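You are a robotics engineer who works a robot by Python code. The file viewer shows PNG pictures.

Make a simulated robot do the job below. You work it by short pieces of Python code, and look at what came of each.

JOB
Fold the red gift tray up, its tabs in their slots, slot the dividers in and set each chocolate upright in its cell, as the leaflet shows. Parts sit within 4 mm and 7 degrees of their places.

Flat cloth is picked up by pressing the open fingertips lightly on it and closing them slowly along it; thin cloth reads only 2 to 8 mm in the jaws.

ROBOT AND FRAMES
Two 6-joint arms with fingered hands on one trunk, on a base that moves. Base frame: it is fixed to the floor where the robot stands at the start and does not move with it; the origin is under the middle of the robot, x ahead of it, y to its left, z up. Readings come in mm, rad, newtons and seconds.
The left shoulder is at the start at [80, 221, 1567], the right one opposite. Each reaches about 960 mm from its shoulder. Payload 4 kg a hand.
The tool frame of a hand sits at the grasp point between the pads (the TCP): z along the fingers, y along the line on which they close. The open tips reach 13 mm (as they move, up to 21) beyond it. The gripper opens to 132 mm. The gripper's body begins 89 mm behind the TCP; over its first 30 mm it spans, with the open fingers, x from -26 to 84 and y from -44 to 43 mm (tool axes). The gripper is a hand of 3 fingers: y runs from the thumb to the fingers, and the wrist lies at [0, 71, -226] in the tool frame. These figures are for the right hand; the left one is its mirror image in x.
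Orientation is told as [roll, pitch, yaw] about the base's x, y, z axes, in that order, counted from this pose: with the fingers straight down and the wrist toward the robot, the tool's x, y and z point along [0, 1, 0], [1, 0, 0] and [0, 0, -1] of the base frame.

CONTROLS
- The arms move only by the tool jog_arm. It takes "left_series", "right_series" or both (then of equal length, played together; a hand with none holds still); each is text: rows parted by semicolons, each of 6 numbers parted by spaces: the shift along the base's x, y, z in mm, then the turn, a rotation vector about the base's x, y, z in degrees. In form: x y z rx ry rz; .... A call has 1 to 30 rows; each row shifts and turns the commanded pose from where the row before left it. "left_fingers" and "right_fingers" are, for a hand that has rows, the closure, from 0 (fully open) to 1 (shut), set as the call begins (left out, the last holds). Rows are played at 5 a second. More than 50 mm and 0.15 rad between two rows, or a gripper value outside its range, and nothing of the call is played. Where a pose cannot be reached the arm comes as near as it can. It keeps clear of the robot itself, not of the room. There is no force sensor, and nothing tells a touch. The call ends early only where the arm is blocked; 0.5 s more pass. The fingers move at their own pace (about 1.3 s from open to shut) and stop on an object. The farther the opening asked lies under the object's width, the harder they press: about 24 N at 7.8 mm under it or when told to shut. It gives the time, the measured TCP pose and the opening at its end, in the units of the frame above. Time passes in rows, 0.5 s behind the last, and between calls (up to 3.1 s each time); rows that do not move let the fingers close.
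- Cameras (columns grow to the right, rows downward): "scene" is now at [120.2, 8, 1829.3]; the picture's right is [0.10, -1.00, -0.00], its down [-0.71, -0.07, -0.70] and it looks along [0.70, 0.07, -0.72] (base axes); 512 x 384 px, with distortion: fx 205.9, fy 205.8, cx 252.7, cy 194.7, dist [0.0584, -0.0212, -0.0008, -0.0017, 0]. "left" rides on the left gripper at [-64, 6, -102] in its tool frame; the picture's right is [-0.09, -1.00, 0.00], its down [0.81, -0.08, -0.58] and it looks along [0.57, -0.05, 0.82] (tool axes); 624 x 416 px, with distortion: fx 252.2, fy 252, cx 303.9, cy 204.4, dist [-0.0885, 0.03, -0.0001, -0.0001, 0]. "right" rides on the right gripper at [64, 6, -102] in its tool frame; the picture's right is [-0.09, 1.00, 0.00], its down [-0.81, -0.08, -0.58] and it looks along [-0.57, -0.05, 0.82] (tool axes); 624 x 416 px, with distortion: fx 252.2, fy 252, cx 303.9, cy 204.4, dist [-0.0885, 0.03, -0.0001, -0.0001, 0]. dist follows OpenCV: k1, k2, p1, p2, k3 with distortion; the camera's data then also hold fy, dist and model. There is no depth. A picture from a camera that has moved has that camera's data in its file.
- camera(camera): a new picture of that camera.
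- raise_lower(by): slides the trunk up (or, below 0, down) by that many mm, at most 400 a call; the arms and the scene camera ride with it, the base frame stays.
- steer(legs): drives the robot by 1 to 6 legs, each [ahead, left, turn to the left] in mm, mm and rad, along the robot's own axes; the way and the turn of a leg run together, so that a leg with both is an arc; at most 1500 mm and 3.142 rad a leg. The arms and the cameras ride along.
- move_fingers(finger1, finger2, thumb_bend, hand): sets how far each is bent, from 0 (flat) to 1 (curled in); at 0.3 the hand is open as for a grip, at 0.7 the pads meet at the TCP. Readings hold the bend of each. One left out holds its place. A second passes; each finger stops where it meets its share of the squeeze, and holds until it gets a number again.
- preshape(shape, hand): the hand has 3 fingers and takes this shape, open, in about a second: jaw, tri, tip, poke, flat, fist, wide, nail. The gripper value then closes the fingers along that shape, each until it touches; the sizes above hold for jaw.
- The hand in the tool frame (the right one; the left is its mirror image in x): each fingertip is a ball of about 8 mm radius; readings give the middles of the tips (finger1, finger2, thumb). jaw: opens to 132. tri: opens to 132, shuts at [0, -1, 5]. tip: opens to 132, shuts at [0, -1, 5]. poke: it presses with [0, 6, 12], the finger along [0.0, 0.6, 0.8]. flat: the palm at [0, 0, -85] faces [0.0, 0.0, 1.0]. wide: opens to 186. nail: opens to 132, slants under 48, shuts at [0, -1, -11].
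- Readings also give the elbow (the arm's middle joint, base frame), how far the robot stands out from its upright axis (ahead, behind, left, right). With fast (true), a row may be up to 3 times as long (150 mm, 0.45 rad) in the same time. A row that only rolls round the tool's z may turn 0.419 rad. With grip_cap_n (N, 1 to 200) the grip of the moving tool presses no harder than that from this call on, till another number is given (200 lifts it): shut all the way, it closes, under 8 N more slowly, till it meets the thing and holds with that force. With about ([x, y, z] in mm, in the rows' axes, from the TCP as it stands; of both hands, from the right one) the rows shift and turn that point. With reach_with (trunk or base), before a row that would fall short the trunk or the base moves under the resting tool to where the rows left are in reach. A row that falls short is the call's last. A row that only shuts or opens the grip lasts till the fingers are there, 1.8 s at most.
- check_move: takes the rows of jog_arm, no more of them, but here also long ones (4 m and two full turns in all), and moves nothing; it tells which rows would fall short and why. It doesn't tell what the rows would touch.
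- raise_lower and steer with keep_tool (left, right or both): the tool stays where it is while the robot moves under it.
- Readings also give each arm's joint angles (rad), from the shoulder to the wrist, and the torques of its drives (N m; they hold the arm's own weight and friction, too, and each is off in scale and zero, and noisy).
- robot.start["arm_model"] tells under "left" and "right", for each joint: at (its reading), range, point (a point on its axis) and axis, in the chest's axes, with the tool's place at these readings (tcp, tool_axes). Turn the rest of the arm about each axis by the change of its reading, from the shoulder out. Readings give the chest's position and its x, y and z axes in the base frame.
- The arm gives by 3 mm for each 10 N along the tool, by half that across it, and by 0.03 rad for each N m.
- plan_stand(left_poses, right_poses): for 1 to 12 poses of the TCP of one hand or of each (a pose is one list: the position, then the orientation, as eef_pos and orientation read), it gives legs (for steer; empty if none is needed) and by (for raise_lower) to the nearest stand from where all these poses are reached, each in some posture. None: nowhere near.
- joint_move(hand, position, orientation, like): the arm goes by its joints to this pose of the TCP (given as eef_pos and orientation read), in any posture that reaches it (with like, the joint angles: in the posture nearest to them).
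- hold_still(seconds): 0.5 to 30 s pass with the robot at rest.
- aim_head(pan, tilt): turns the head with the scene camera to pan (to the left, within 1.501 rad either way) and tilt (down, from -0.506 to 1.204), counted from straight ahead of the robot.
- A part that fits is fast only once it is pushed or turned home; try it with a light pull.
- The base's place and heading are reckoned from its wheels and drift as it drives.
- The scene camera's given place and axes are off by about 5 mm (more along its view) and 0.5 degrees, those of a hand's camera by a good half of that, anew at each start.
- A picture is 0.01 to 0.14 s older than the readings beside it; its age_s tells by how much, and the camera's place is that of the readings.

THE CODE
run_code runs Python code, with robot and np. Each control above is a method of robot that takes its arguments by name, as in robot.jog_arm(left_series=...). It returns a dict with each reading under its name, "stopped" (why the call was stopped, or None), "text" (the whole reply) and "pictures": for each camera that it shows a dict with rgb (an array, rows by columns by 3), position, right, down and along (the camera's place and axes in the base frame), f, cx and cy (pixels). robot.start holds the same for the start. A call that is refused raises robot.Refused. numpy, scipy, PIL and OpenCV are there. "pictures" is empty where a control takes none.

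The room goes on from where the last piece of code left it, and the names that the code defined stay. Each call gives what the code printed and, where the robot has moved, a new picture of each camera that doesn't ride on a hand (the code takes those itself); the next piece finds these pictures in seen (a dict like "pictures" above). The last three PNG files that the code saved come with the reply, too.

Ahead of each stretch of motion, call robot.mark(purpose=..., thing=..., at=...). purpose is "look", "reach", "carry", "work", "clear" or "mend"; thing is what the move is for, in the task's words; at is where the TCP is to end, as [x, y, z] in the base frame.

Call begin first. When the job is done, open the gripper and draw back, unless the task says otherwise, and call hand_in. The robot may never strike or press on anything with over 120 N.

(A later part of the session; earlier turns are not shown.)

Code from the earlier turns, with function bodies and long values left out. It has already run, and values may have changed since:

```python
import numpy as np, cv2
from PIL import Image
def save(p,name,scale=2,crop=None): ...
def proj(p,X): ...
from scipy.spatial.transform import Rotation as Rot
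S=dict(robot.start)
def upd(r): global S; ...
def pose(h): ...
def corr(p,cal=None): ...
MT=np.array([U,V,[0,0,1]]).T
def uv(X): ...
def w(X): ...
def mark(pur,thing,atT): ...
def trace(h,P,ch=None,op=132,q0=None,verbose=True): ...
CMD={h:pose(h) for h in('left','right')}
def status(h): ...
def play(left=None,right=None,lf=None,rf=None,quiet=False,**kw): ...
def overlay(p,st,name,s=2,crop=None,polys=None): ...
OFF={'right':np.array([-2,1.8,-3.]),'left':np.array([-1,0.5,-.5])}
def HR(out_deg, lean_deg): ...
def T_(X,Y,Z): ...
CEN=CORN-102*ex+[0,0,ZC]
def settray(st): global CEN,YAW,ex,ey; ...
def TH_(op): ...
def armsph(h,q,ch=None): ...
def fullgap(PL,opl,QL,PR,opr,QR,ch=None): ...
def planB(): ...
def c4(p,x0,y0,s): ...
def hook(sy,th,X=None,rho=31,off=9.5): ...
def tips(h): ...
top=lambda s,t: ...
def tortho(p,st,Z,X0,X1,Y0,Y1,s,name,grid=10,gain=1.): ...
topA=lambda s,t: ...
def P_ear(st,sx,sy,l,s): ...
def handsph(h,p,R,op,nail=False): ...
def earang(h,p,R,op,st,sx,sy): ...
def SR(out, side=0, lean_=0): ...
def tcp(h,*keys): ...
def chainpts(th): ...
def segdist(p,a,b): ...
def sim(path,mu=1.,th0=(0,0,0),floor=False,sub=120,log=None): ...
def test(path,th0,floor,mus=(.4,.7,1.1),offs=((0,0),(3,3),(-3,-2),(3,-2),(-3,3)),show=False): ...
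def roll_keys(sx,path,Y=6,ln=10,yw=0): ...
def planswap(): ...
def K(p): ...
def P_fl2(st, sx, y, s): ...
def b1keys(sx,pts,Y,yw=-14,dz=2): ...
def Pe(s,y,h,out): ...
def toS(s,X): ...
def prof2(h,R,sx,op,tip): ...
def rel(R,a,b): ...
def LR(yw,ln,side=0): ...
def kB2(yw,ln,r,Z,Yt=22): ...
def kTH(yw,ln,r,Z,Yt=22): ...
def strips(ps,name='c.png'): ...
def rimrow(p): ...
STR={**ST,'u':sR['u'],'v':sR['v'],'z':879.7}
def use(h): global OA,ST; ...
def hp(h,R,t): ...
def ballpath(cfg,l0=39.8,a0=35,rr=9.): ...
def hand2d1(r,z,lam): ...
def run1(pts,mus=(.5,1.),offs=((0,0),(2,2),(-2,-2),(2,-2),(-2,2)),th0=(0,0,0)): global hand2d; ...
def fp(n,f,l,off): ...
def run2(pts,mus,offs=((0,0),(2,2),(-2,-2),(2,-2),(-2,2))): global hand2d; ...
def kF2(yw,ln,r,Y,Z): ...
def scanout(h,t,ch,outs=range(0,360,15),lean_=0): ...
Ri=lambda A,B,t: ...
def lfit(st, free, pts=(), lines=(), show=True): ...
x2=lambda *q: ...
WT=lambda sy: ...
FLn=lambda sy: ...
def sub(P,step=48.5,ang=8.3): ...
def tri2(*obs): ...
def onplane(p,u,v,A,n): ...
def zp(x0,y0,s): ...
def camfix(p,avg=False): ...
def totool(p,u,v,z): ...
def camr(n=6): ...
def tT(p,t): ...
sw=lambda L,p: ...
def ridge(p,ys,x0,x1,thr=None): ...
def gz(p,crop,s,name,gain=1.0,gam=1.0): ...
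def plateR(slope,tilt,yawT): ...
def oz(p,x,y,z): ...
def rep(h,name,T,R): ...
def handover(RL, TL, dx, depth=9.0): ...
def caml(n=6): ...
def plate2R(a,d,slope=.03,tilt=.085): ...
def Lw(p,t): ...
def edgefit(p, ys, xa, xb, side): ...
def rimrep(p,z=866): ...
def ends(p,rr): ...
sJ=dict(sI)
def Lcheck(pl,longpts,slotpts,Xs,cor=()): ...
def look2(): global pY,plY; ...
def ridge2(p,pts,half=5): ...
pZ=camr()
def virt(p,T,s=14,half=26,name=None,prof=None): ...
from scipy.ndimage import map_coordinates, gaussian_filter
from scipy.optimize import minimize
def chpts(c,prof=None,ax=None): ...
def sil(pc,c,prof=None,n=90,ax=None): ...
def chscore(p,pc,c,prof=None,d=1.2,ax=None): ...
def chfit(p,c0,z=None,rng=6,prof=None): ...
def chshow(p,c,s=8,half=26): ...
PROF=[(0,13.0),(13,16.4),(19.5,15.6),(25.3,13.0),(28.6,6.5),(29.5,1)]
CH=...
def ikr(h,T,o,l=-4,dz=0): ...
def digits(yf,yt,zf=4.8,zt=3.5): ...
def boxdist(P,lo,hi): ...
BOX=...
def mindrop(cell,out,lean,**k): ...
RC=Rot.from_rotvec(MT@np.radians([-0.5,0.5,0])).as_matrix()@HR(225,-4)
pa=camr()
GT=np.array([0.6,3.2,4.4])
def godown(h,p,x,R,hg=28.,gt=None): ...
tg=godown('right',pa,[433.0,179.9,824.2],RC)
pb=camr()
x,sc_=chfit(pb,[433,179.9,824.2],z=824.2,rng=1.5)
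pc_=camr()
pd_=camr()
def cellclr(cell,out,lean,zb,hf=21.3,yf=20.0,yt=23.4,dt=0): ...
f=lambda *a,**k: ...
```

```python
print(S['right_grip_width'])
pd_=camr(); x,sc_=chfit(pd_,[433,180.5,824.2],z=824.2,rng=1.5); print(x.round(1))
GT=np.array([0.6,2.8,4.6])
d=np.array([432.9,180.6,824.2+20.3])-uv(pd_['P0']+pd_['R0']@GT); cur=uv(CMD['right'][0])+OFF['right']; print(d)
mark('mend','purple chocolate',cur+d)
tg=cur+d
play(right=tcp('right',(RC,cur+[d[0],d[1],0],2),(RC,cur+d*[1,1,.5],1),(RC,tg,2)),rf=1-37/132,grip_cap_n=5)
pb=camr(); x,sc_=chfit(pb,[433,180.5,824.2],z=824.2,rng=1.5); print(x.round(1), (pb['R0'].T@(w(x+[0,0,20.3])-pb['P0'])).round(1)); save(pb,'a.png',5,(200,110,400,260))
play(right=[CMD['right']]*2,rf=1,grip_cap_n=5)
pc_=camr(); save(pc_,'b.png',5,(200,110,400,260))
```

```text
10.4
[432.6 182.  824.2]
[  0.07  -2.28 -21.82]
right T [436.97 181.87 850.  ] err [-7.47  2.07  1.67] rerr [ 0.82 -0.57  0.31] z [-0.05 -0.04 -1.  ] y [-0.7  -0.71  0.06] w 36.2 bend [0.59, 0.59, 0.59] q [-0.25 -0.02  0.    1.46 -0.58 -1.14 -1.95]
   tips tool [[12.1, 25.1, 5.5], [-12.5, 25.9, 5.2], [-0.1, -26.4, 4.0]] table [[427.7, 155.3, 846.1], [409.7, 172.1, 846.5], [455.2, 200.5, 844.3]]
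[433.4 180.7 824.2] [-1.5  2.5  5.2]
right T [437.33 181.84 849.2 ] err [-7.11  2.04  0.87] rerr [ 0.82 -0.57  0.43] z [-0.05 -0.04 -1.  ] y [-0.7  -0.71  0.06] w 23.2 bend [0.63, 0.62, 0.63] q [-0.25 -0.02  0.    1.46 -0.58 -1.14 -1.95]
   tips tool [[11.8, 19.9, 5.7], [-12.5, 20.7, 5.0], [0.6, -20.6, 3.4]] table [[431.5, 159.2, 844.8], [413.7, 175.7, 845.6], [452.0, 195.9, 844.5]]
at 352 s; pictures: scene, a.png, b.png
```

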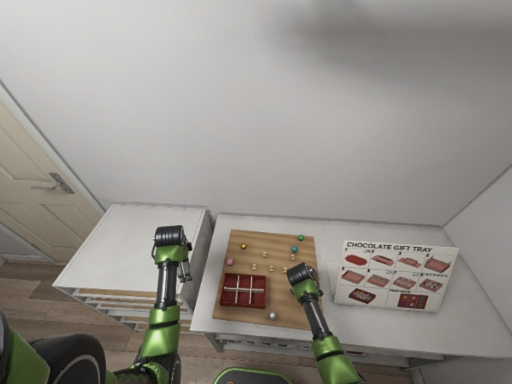

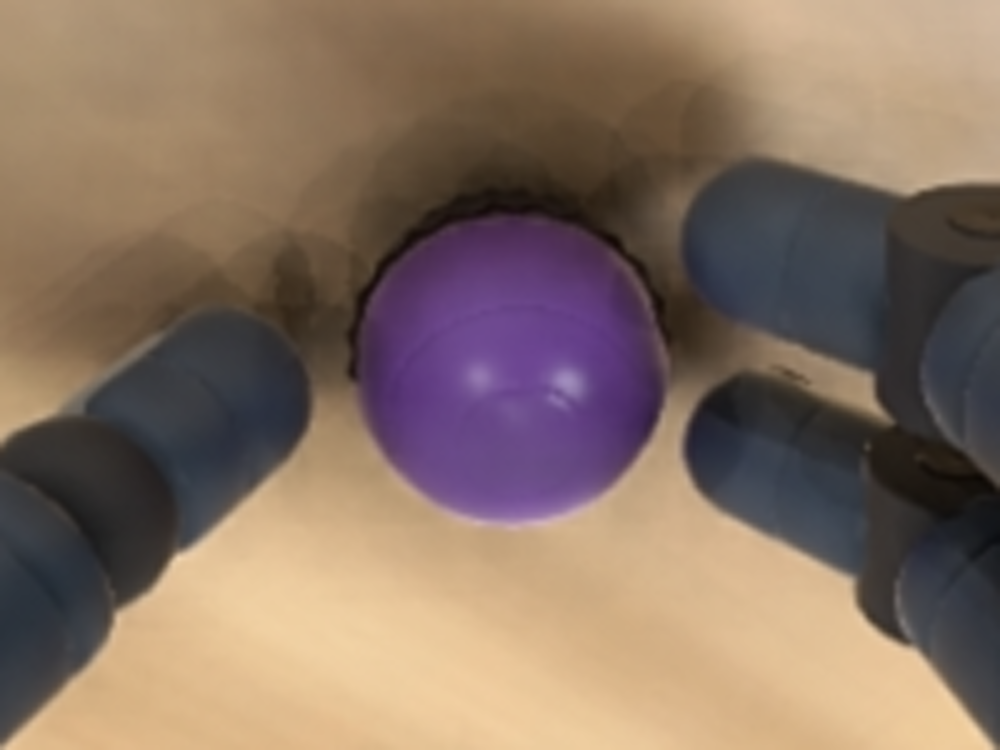

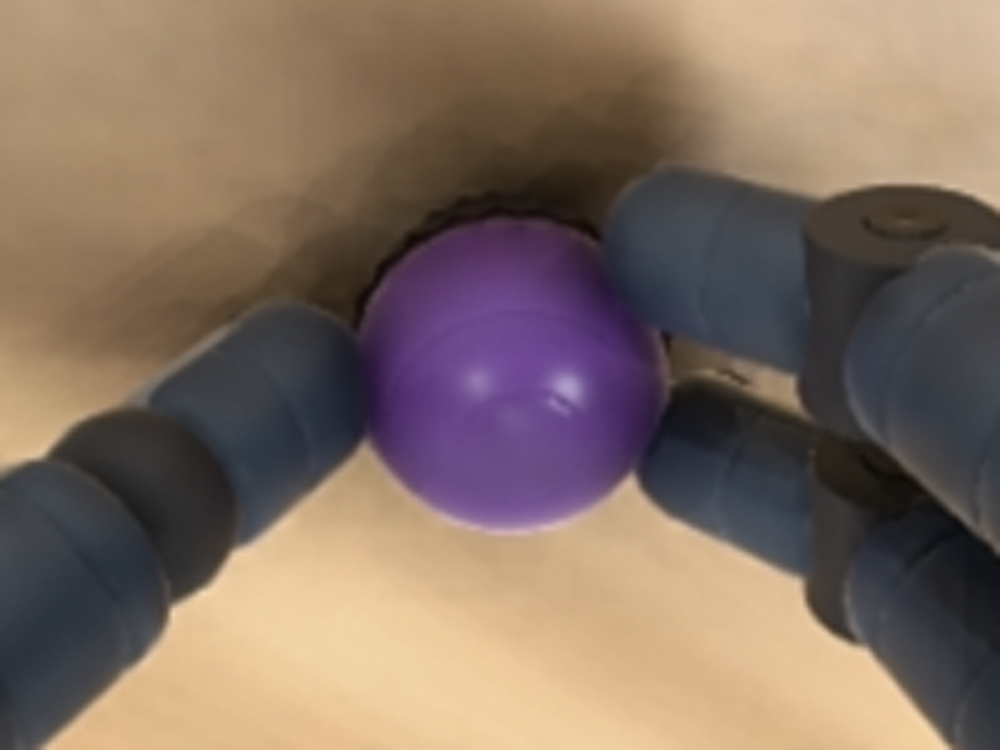

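```python
mark('carry','purple chocolate',tg+[0,0,15])
play(right=tcp('right',(RC,tg+[0,0,5],1),(RC,tg+[0,0,14],1)))
pd_=camr(); save(pd_,'a.png',5,(200,110,400,260))
```

```text
right T [436.53 180.6  861.8 ] err [-7.91  0.79 -0.53] rerr [ 0.86 -0.53  0.31] z [-0.05 -0.04 -1.  ] y [-0.7  -0.71  0.06] w 23.2 bend [0.64, 0.62, 0.63] q [-0.26 -0.04  0.    1.51 -0.58 -1.17 -1.97]
   tips tool [[11.8, 19.9, 5.7], [-12.5, 20.7, 5.0], [0.6, -20.6, 3.4]] table [[430.7, 157.9, 857.4], [412.9, 174.5, 858.2], [451.2, 194.6, 857.1]]
at 353 s; pictures: scene, a.png
```

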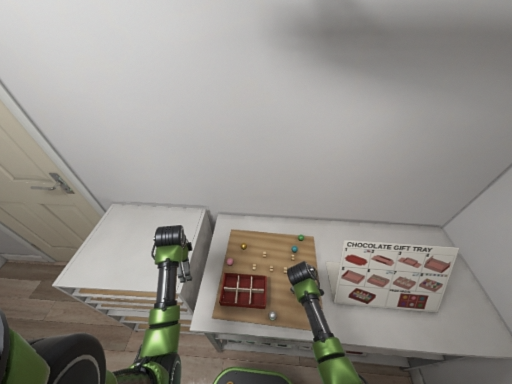

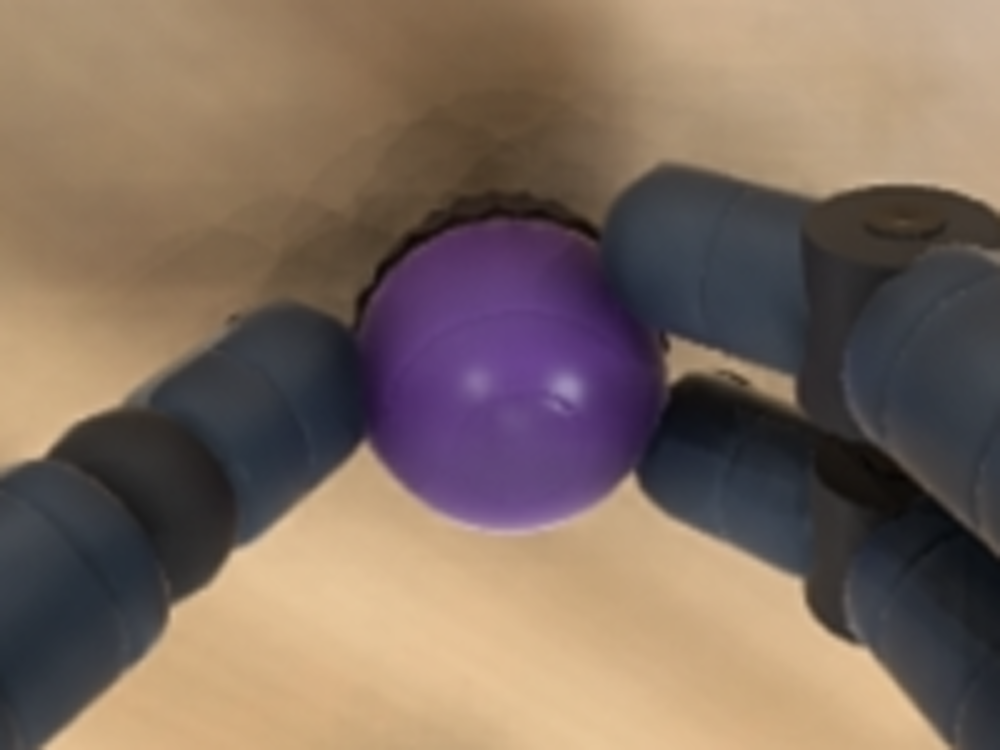

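```python
sK=dict(sJ); sK.update(u=189.7,v=157.0,yaw=1.1); STR.update(sK); use('right')
x,sc_=chfit(pc_,[433.4,180.7,824.2],z=824.2,rng=1.5); botC=pc_['R0'].T@(w(x)-pc_['P0']); print(x,botC); Image.fromarray(chshow(pc_,x,12)).save('b.png')
CELL={'gold':(-60.3,30.3),'pink':(0,30.3),'teal':(60.3,30.3),'purple':(-59.8,-30.0),'silver':(0,-30.0),'green':(60.3,-30.0)}
OFF['right']=np.array([-8.8,2.2,0.6])
tc=T_(*CELL['purple'],49)-MT.T@HR(225,-4)@botC; print(tc)
cur=uv(CMD['right'][0])+OFF['right']
P=sub(tcp('right',(RC,cur+[-8,-2,24],1),(RC,cur+[-35,-8,44],1),(RC,tc+[25,4,8],6),(RC,tc,2)))
Q=trace('right',P,op=23); print(fullgap([pose('left')],42,[np.array(S['left_joint angles'])],P,23,Q))
mark('carry','purple chocolate',tc-[0,0,26])
play(right=P)
pe=camr(); overlay(pe,sK,'a.png',2); print(tT(pe,botC))
```

```text
[432.93 181.58 824.2 ] [-1.46  1.27 24.69]
[133.63 126.94 897.97]
right ikerr 0.0 maxdq 0.11 q6 -1.58 -1.17 q7 -2.02 -1.43 {'leaflet': (97, 'hand', 0), 'table': (23, 'finger', 0), 'cab': (181, 'finger', 10), 'wall': (357, 'hand', 0), 'div': (41, 'finger', 0)}
(51.7, 'fore', 'wrist', 10)
right T [136.84 127.55 897.4 ] err [-5.59  2.82  0.03] rerr [ 0.82 -0.57  0.43] z [-0.05 -0.04 -1.  ] y [-0.7  -0.71  0.06] w 22.9 bend [0.64, 0.62, 0.63] q [-0.92  0.31  0.    1.19 -0.63 -1.57 -1.43]
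   tips tool [[11.8, 19.9, 5.7], [-12.5, 20.7, 5.0], [0.6, -20.6, 3.4]] table [[131.0, 104.9, 893.0], [113.2, 121.4, 893.8], [151.5, 141.6, 892.7]]
[-56.29 -29.41  48.68]
at 356 s; pictures: scene, b.png, a.png
```

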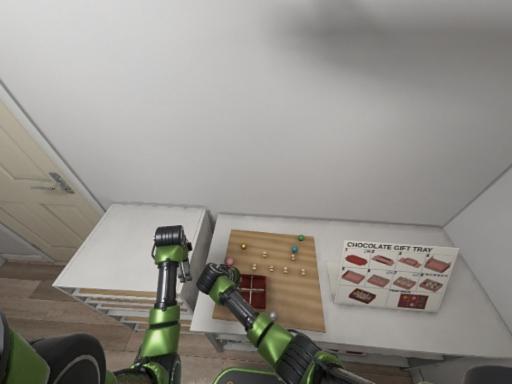

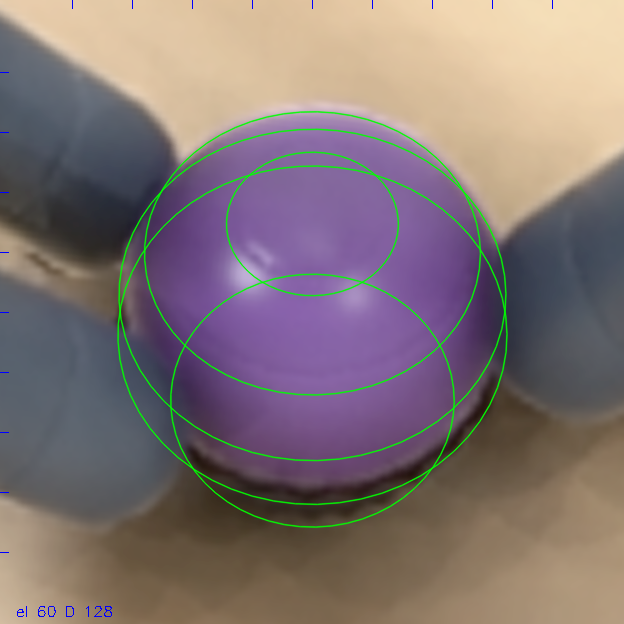

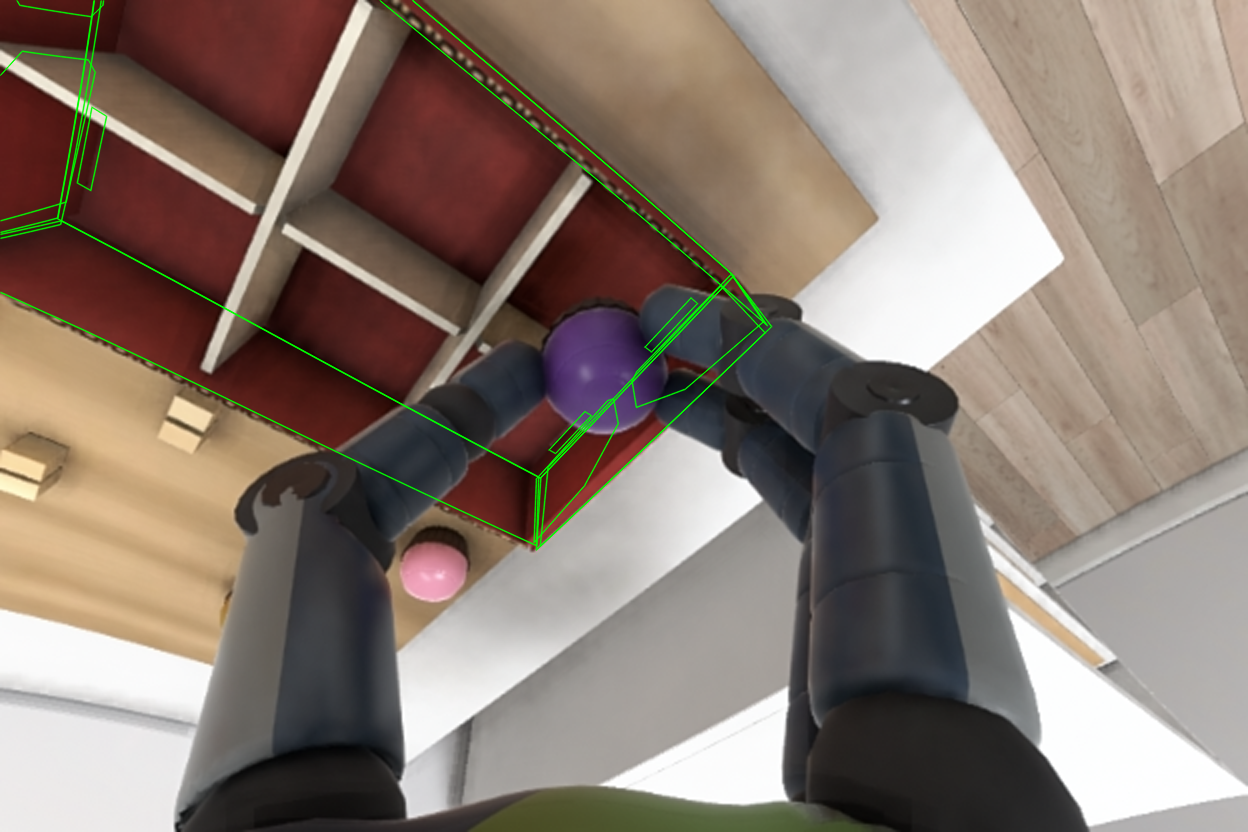

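```python
def gridsamples():
    P=[];N=[]
    for x in np.arange(-85,86,2.5):
        if abs(abs(x)-29.7)>5: P.append([x,0,0]); N.append([0,1,0])
    for xs in (-29.7,29.7):
        for y in np.arange(-55,56,2.5):
            if abs(y)>3: P.append([xs,y,0]); N.append([1,0,0])
    return np.array(P),np.array(N,float)
GP,GN=gridsamples()
def gxf(g,P):
    y=np.radians(g[3]); Rz=np.array([[np.cos(y),-np.sin(y),0],[np.sin(y),np.cos(y),0],[0,0,1]]); return P@Rz.T+[g[0],g[1],g[2]]
def gridfit(p,g0=None,freez=True):
    pc=corr(p); im=gaussian_filter(p['rgb'][...,1].astype(float),.5); g0=np.array(g0 if g0 is not None else [CEN[0],CEN[1],862,YAW])
    def val(X):
        q=proj(pc,w(X)); return map_coordinates(im,[q[:,1],q[:,0]],order=1,cval=0),(q[:,0]>2)&(q[:,0]<621)&(q[:,1]>2)&(q[:,1]<413)
    def sc(g,ret=False):
        v=[val(gxf(g,GP+k*GN)) for k in (-2.3,-.8,.8,2.3)]; ok=np.all([a[1] for a in v],0); v=[a[0] for a in v]
        s=np.minimum(v[1]-v[0],v[2]-v[3]); s2=(v[1]-v[0]+v[2]-v[3])/2
        r=np.where(ok,np.clip(.5*s+.5*s2,0,None),0)
        return r if ret else np.sqrt(r+1).sum()
    b=max((sc(g0+[a,c,0,0]),a,c) for a in np.arange(-6,6.1,1) for c in np.arange(-6,6.1,1)); g=g0+[b[1],b[2],0,0]
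    o=uv(pc['position']); dr=(g[:3]-o)/abs(g[2]-o[2])
    mk=lambda x:g+[x[0],x[1],0,x[2]]+(np.r_[x[3]*dr,0] if freez else 0)
    r=minimize(lambda x:-sc(mk(x)),np.zeros(4),method='Nelder-Mead',options=dict(initial_simplex=np.vstack([np.zeros(4),np.diag([.5,.5,.4,1.2])]),xatol=.02,fatol=1e-3)); g=mk(r.x)
    print('grid',g.round(2),'n',(sc(g,True)>15).sum()); return g
def gshow(p,g,name,s=2,extra=()):
    im=cv2.resize(p['rgb'],None,fx=s,fy=s,interpolation=cv2.INTER_CUBIC); q=(proj(corr(p),w(gxf(g,GP)))+.5)*s
    for a in q: cv2.circle(im,(int(a[0]),int(a[1])),1,(0,160,0),-1)
    for c in extra:
        Pq,_=sil(corr(p),c); cv2.polylines(im,[((Pq+.5)*s*16).astype(np.int32)],True,(0,255,0),1,cv2.LINE_AA,4)
    Image.fromarray(im).save(name)
def ing(g,T):
    y=np.radians(g[3]); d=np.array(T)-[g[0],g[1],g[2]-35.7]; return np.array([d[0]*np.cos(y)+d[1]*np.sin(y),-d[0]*np.sin(y)+d[1]*np.cos(y),d[2]])
g=gridfit(pe); gshow(pe,g,'a.png')
botC=np.array([-2.5,1.3,24.7]); print(ing(g,uv(pe['P0']+pe['R0']@botC)))
# walls relative to the grid
print('near rim',[ing(g,oz(pe,x/2-.25,y/2-.25,g[2]+4.8))[:2].round(1).tolist() for x,y in ((420,22),(540,118),(690,250))],'far rim',[ing(g,oz(pe,x/2-.25,y/2-.25,g[2]+4.8))[:2].round(1).tolist() for x,y in ((20,308),(200,393),(500,537))])
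gZ=gridfit(pZ); print('pZ left rim',[ing(gZ,oz(pZ,x/2-.25,y/2-.25,gZ[2]+6.3))[:2].round(1).tolist() for x,y in ((1050,448),(1240,142))],'right rim',[ing(gZ,oz(pZ,x/2-.25,y/2-.25,gZ[2]+6.3))[:2].round(1).tolist() for x,y in ((318,450),(100,10))],'far',[ing(gZ,oz(pZ,x/2-.25,y/2-.25,gZ[2]+4.8))[:2].round(1).tolist() for x,y in ((420,537),(700,506),(1020,459))])
```

```text
grid [190.27 155.8  863.13   1.32] n 109
[-57.69 -27.25  45.68]
near rim [[17.5, -61.1], [-12.7, -61.6], [-61.5, -60.6]] far rim [[73.0, 60.8], [27.7, 61.4], [-80.7, 63.0]]
grid [191.41 156.39 863.36   1.71] n 120
pZ left rim [[-88.1, 58.1], [-90.0, -13.9]] right rim [[90.1, 28.1], [88.9, -44.6]] far [[78.0, 59.1], [8.2, 61.4], [-82.1, 62.2]]
at 356 s; pictures: a.png
```

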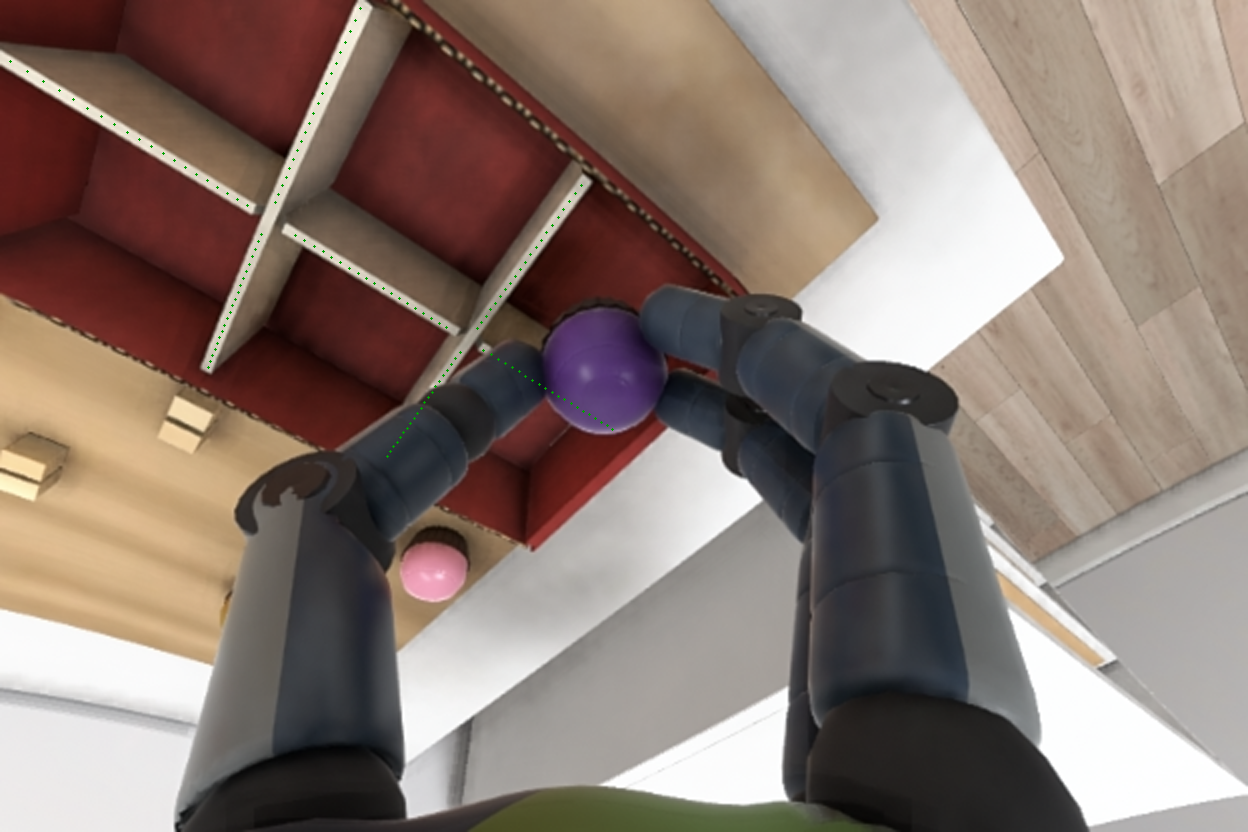

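```python
def gtarget(name,rel=-0.7):
    y=np.radians(rel); c=CELL[name]; return np.array([c[0]*np.cos(y)-c[1]*np.sin(y),c[0]*np.sin(y)+c[1]*np.cos(y)])
def lower(h,p,g,bot,name,zb,R):
    now=ing(g,uv(p['P0']+p['R0']@bot)); d=np.r_[gtarget(name),zb]-now; y=np.radians(g[3]); dT=np.array([d[0]*np.cos(y)-d[1]*np.sin(y),d[0]*np.sin(y)+d[1]*np.cos(y),d[2]])
    cur=uv(CMD[h][0])+OFF[h]; print('move',dT.round(1))
    play(**{h:tcp(h,(R,cur+dT*[1,1,.35],1),(R,cur+dT,2))})
    q=camr() if h=='right' else caml(); g2=gridfit(q,g); print('now',ing(g2,uv(q['P0']+q['R0']@bot)).round(1),'target',gtarget(name).round(1)); return q,g2
pf,g2=lower('right',pe,g,botC,'purple',23.5,RC); gshow(pf,g2,'a.png')
plY=caml(); gz(plY,(225,170,335,270),9,'b.png',1.2)
```

```text
move [ -2.4  -2.1 -22.2]
right T [133.38 124.5  875.5 ] err [-6.62  1.83  0.31] rerr [ 0.82 -0.57  0.31] z [-0.05 -0.04 -1.  ] y [-0.7  -0.71  0.06] w 22.9 bend [0.64, 0.62, 0.63] q [-0.93  0.33  0.    1.08 -0.63 -1.51 -1.37]
   tips tool [[11.8, 19.9, 5.7], [-12.5, 20.7, 5.0], [0.6, -20.6, 3.4]] table [[127.5, 101.8, 871.1], [109.7, 118.4, 871.9], [148.1, 138.5, 870.8]]
grid [189.49 154.32 863.97   1.78] n 104
now [-62.1 -28.1  22.6] target [-60.2 -29.3]
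at 357 s; pictures: scene, a.png, b.png
```

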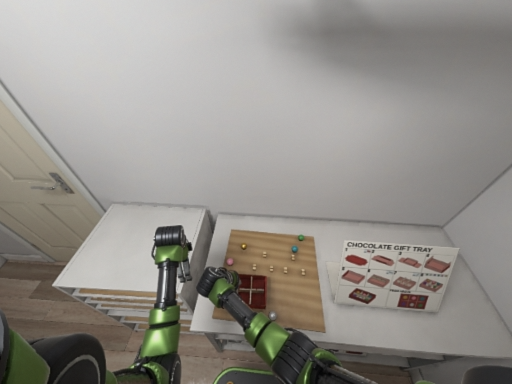

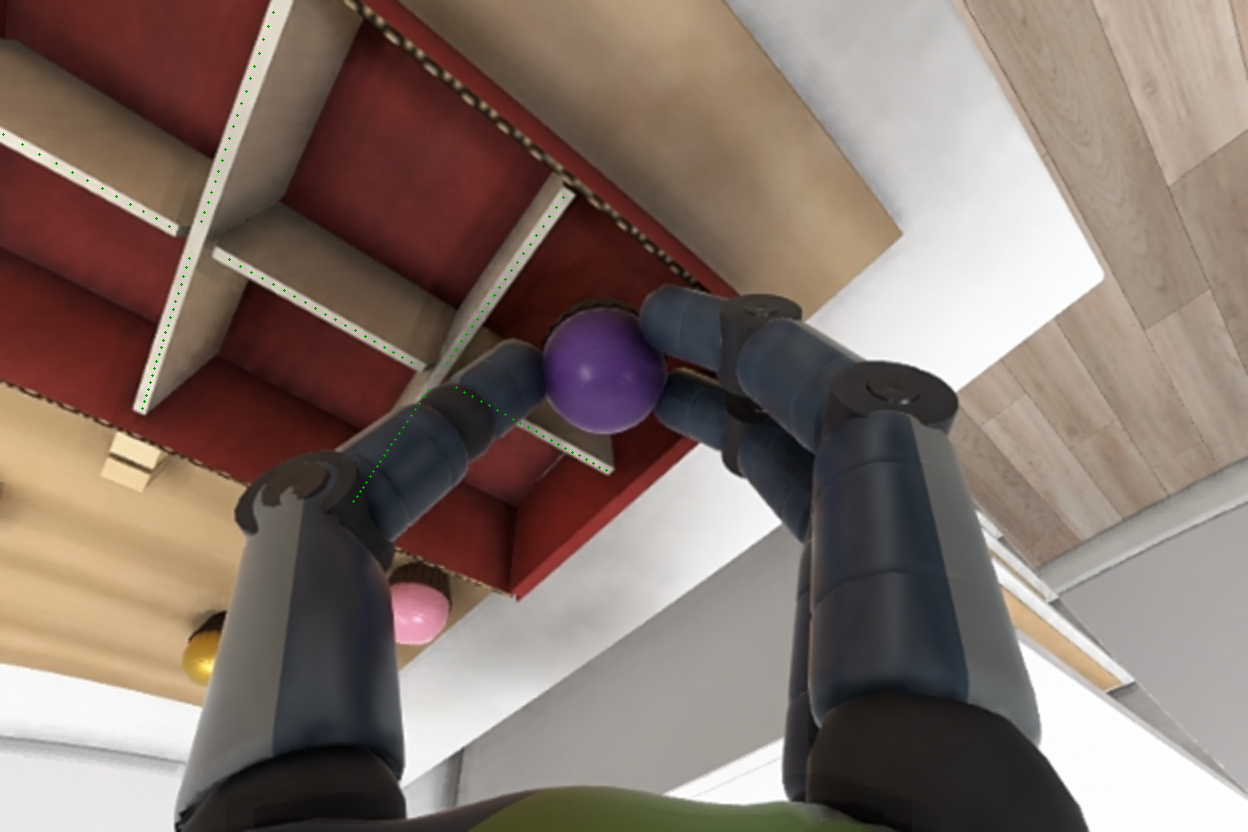

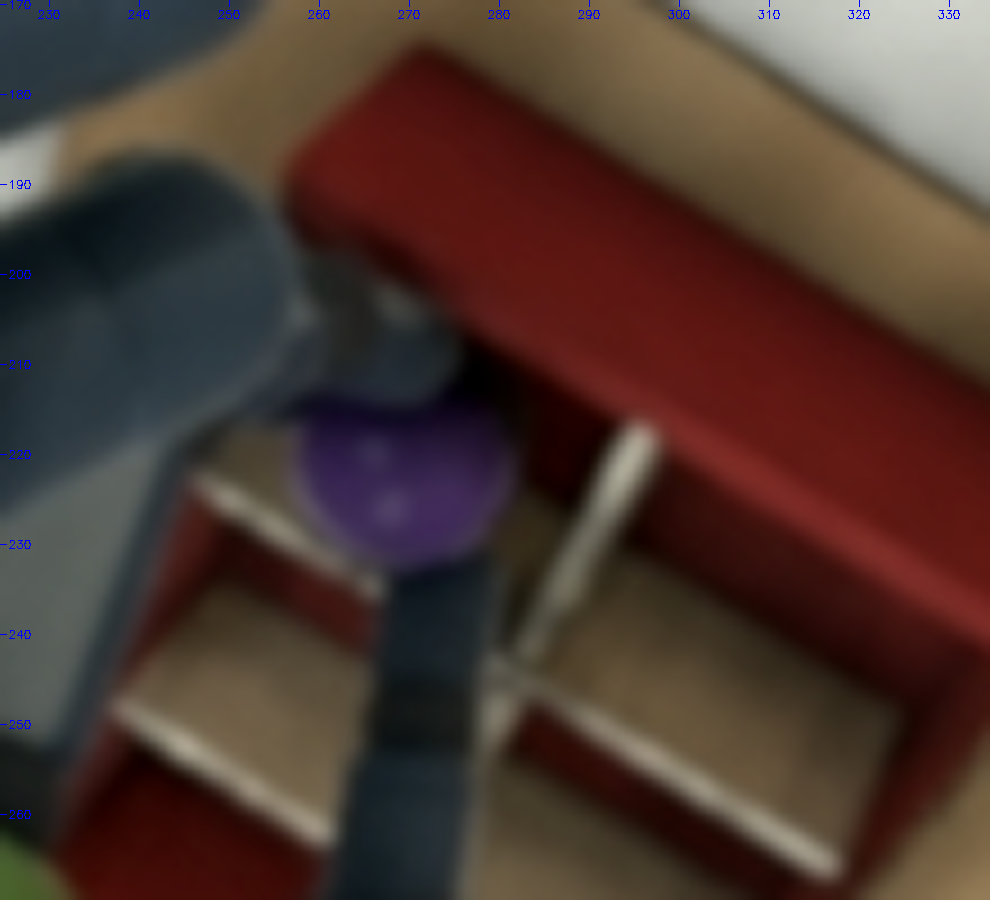

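```python
g2=gridfit(pf,[g2[0],g2[1],862.6,g2[3]],freez=False); now=ing(g2,uv(pf['P0']+pf['R0']@botC)); print(now)
d=gtarget('purple')-now[:2]; print(d)
cur=uv(CMD['right'][0])+OFF['right']
play(right=tcp('right',(RC,cur+[d[0],d[1]-.2,0.3],1)))
pf=camr(); g2=gridfit(pf,g2,freez=False); print(ing(g2,uv(pf['P0']+pf['R0']@botC)))
mark('clear','purple chocolate',cur)
r=upd(robot.move_fingers(hand='right',thumb_bend=0.585)); status('right')
pg=camr(); g3=gridfit(pg,g2,freez=False); gshow(pg,g3,'a.png'); save(pg,'b.png',5,(200,90,400,240))
```

```text
grid [189.84 155.24 862.6    1.67] n 107
[-62.38 -29.12  23.97]
[ 2.22 -0.14]
right T [133.83 123.49 875.4 ] err [-8.4   1.16 -0.09] rerr [ 0.82 -0.57  0.31] z [-0.05 -0.04 -1.  ] y [-0.7  -0.71  0.06] w 22.9 bend [0.64, 0.62, 0.63] q [-0.93  0.33  0.    1.09 -0.63 -1.52 -1.37]
   tips tool [[11.8, 19.9, 5.7], [-12.5, 20.7, 5.0], [0.6, -20.6, 3.4]] table [[128.0, 100.8, 871.0], [110.2, 117.4, 871.8], [148.5, 137.5, 870.7]]
grid [189.94 154.8  862.6    1.73] n 105
[-61.94 -29.35  24.09]
right T [134.1  123.41 875.7 ] err [-8.13  1.09  0.21] rerr [ 0.82 -0.57  0.31] z [-0.05 -0.04 -1.  ] y [-0.7  -0.71  0.06] w 33.7 bend [0.64, 0.62, 0.58] q [-0.93  0.33  0.    1.09 -0.63 -1.52 -1.37]
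   tips tool [[11.8, 19.0, 4.8], [-11.8, 20.9, 5.2], [0.8, -29.2, 4.7]] table [[128.9, 101.4, 872.1], [110.8, 116.6, 871.9], [154.9, 143.4, 869.1]]
grid [191.39 155.21 862.6    2.03] n 106
at 359 s; pictures: scene, a.png, b.png
```

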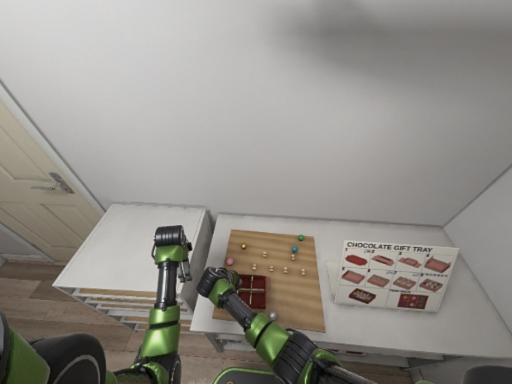

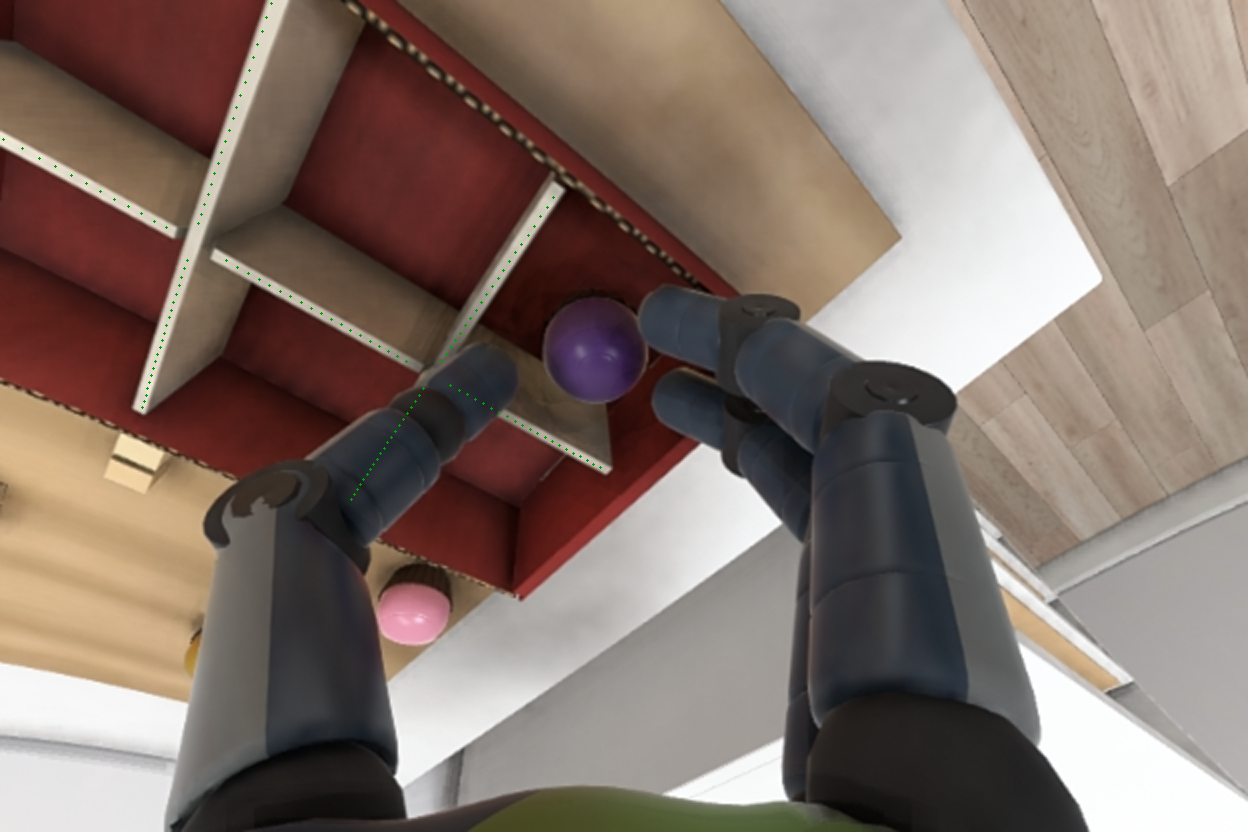

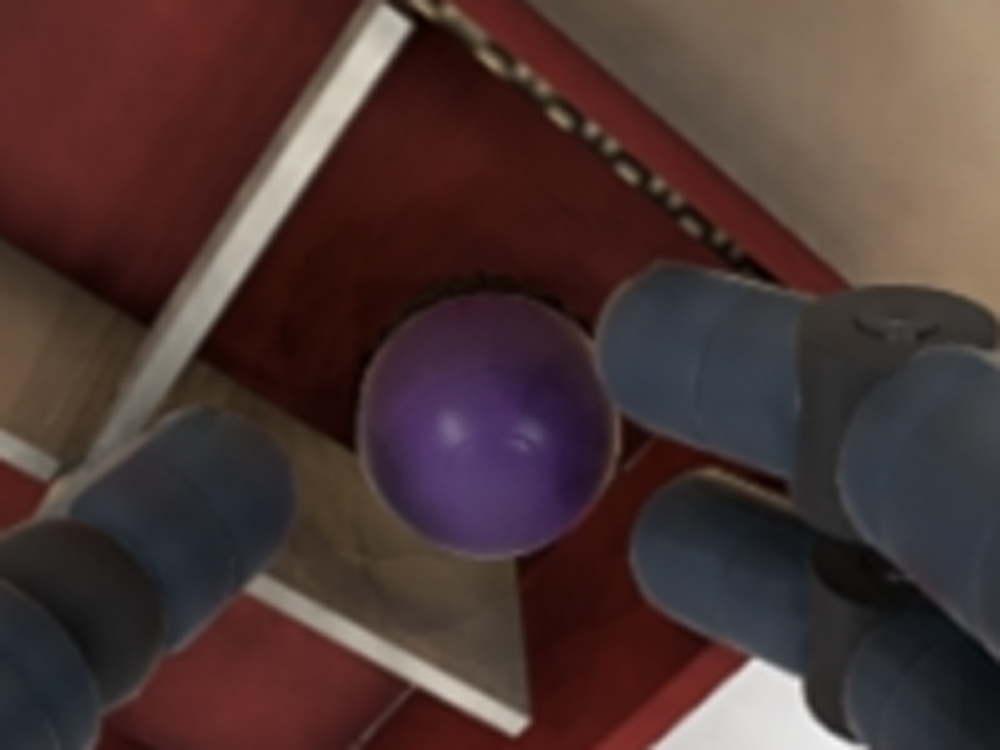

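```python
def domefit(p,c0,rng=3,d=1.0):
    pc=corr(p); im=gaussian_filter(p['rgb'].astype(float),(.6,.6,0)); c0=np.array(c0,float)
    f=lambda Q:np.stack([map_coordinates(im[...,k],[Q[:,1],Q[:,0]],order=1,mode='nearest') for k in range(3)],1)
    a,b=proj(pc,w(np.array([c0,c0+[0,0,25]]))); up=(b-a)/np.linalg.norm(b-a)
    def sc(x,d=d):
        P,N=sil(pc,[x[0],x[1],c0[2]],PROF[2:]+[(13,15.6)]); N=N*np.sign(((P-P.mean(0))*N).sum()); m=N@up>-.35
        return np.sqrt(np.linalg.norm(f(P[m]+d*N[m])-f(P[m]-d*N[m]),axis=1)+2).mean()
    b=max((sc(c0[:2]+[a,b],1.8),a,b) for a in np.arange(-rng,rng+.1,1) for b in np.arange(-rng,rng+.1,1)); x0=c0[:2]+b[1:]
    r=minimize(lambda x:-sc(x),x0,method='Nelder-Mead',options=dict(initial_simplex=x0+np.array([[0,0],[.6,0],[0,.6]]),xatol=.03,fatol=1e-3)); return np.array([*r.x,c0[2]])
x=domefit(pg,gxf(g3,np.array([[-61.5,-29,-35.7]]))[0]); print(ing(g3,x),'in pre-release grid',ing(g2,x)); x1=domefit(pc_,[433,181,824.2]); print(pc_['R0'].T@(w(x1)-pc_['P0']))
Image.fromarray(np.hstack([chshow(pg,x,12),chshow(pc_,x1,12)])).save('a.png')
print('near rim',[ing(g3,oz(pg,x_/2-.25,y/2-.25,g3[2]+4.8))[:2].round(1).tolist() for x_,y in ((400,26),(540,153),(690,278))],'left rim',[ing(g3,oz(pg,x_/2-.25,y/2-.25,g3[2]+6.3))[:2].round(1).tolist() for x_,y in ((517,588),(680,440))])
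```

```text
[-66.8  -22.92   0.  ] in pre-release grid [-65.23 -22.9    0.  ]
[-1.41  1.12 24.68]
near rim [[9.0, -63.7], [-22.2, -61.3], [-63.9, -60.3]] left rim [[-91.9, 56.8], [-93.4, -24.9]]
at 359 s; pictures: a.png
```

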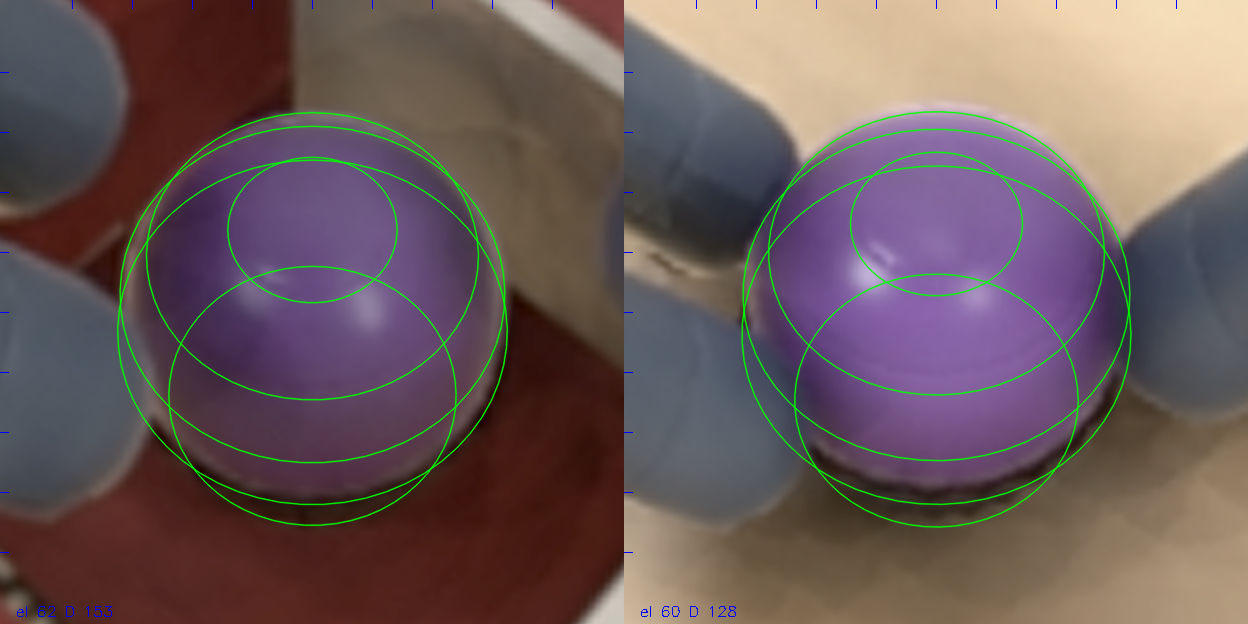

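```python
plZ=caml(); gz(plZ,(225,170,335,270),9,'b.png',1.2)
gL=gridfit(plZ,[190,153,864.5,1.5],freez=False)
for nm,c in (('cell',[-60.2,-29.3,0]),('est',[-66.8,-22.9,0])): print(nm,proj(corr(plZ),w(gxf(gL,np.array([c])+[0,0,-35.7+20]))).round(1))
gz(pg,(200,70,400,240),6,'a.png',1,.7)
```

```text
grid [191.31 154.76 864.5    2.41] n 18
cell [[275.  213.2]]
est [[280.5 212.3]]
at 359 s; pictures: b.png, a.png
```

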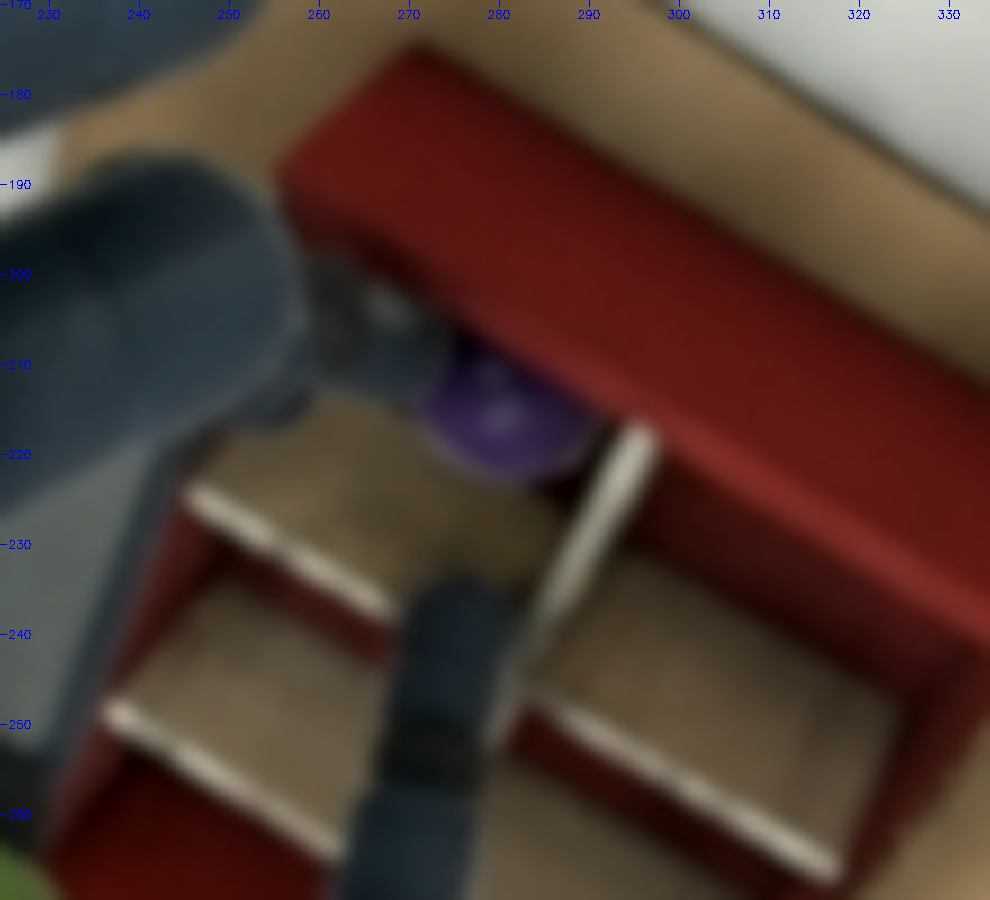

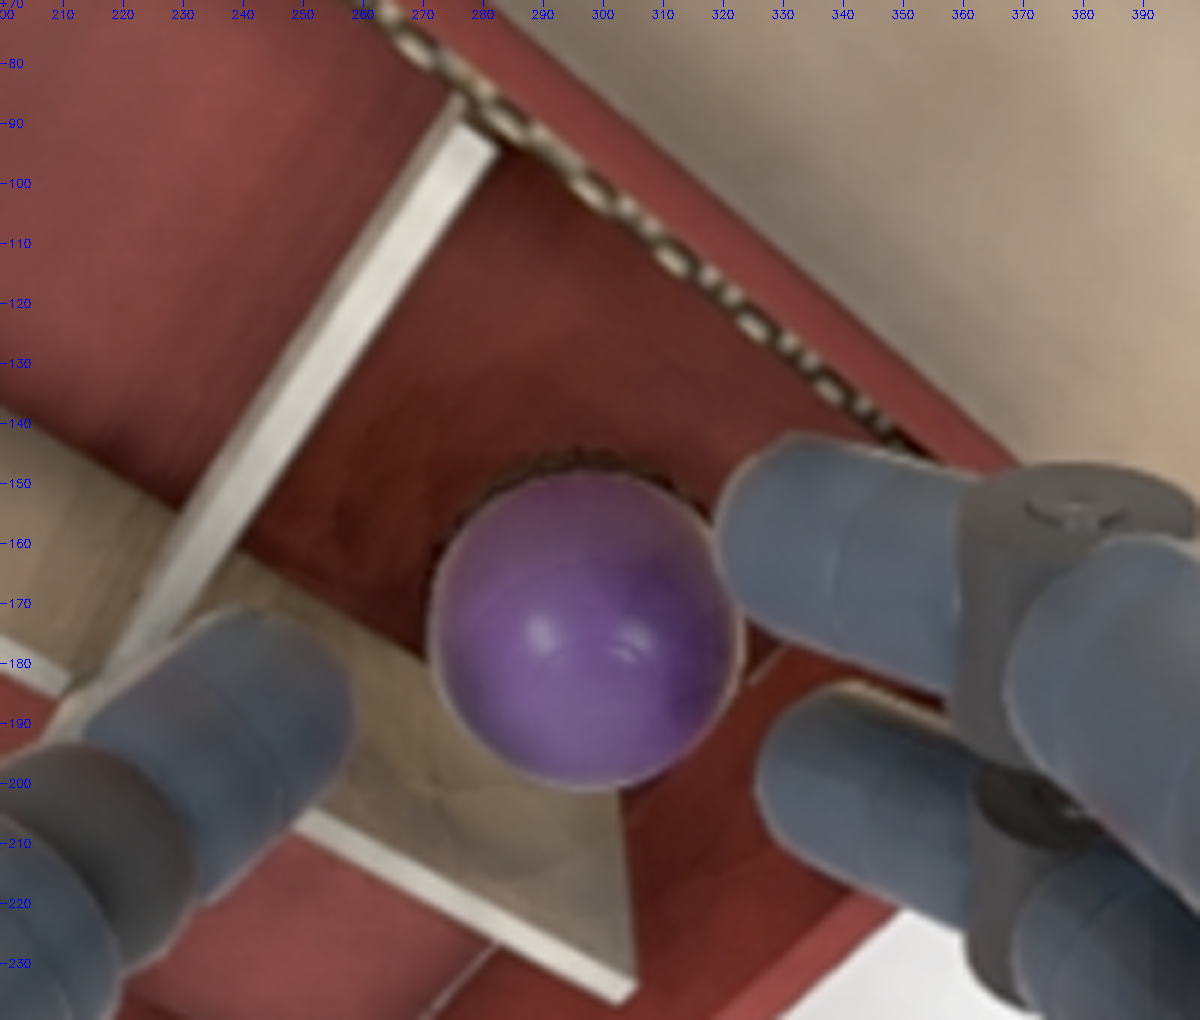

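```python
RS=Rot.from_rotvec(MT@np.radians([-0.2,0.9,-0.3])).as_matrix()@HR(180,-1.5)
cur=uv(CMD['right'][0])+OFF['right']
hov=np.array([*CH['silver'],882.])+[3,0,0]
P=sub(tcp('right',(RC,cur+[0,0,22],1),(Ri(RC,RS,.85),hov+[-25,8,14],5),(RS,hov,2)))
Q=trace('right',P,op=37); print(Q[:,5].round(2))
assert Q[:,5].min()>-1.99
mark('clear','purple chocolate',cur+[0,0,22])
play(right=P[:2],quiet=True)
mark('reach','silver chocolate',hov-[0,0,33])
play(right=P[1:],rf=1-37/132)
pa=camr(); save(pa,'a.png',2)
x,sc_=chfit(pa,CH['silver']+[824.2],z=824.2); x1=domefit(pa,x,1); print(uv(pa['P0']),x.round(2),x1.round(2)); Image.fromarray(np.hstack([chshow(pa,x,12),chshow(pa,x1,12)])).save('b.png')
```

```text
right ikerr 0.0 maxdq 0.10 q6 -1.92 -1.52 q7 -1.43 -1.0 {'leaflet': (231, 'finger', 8), 'table': (35, 'finger', 0), 'cab': (173, 'finger', 0), 'wall': (414, 'hand', 0), 'div': (106, 'finger', 0)}
[-1.52 -1.58 -1.66 -1.74 -1.81 -1.86 -1.91 -1.92 -1.92]
right T [325.35  70.27 882.9 ] err [-5.45  1.47  1.5 ] rerr [-0.09 -1.14  0.47] z [-0.02 -0.01 -1.  ] y [-1.   -0.    0.02] w 36.2 bend [0.59, 0.58, 0.59] q [-0.68 -0.04  0.    1.57 -0.55 -1.94 -0.99]
   tips tool [[12.3, 26.5, 5.1], [-12.4, 25.6, 5.9], [-0.1, -27.7, 4.6]] table [[298.8, 57.9, 878.4], [299.6, 82.6, 877.5], [352.9, 70.4, 877.7]]
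[325.28  70.7  882.44] [316.93  72.25 824.2 ] [317.3   71.64 824.2 ]
at 363 s; pictures: scene, a.png, b.png
```

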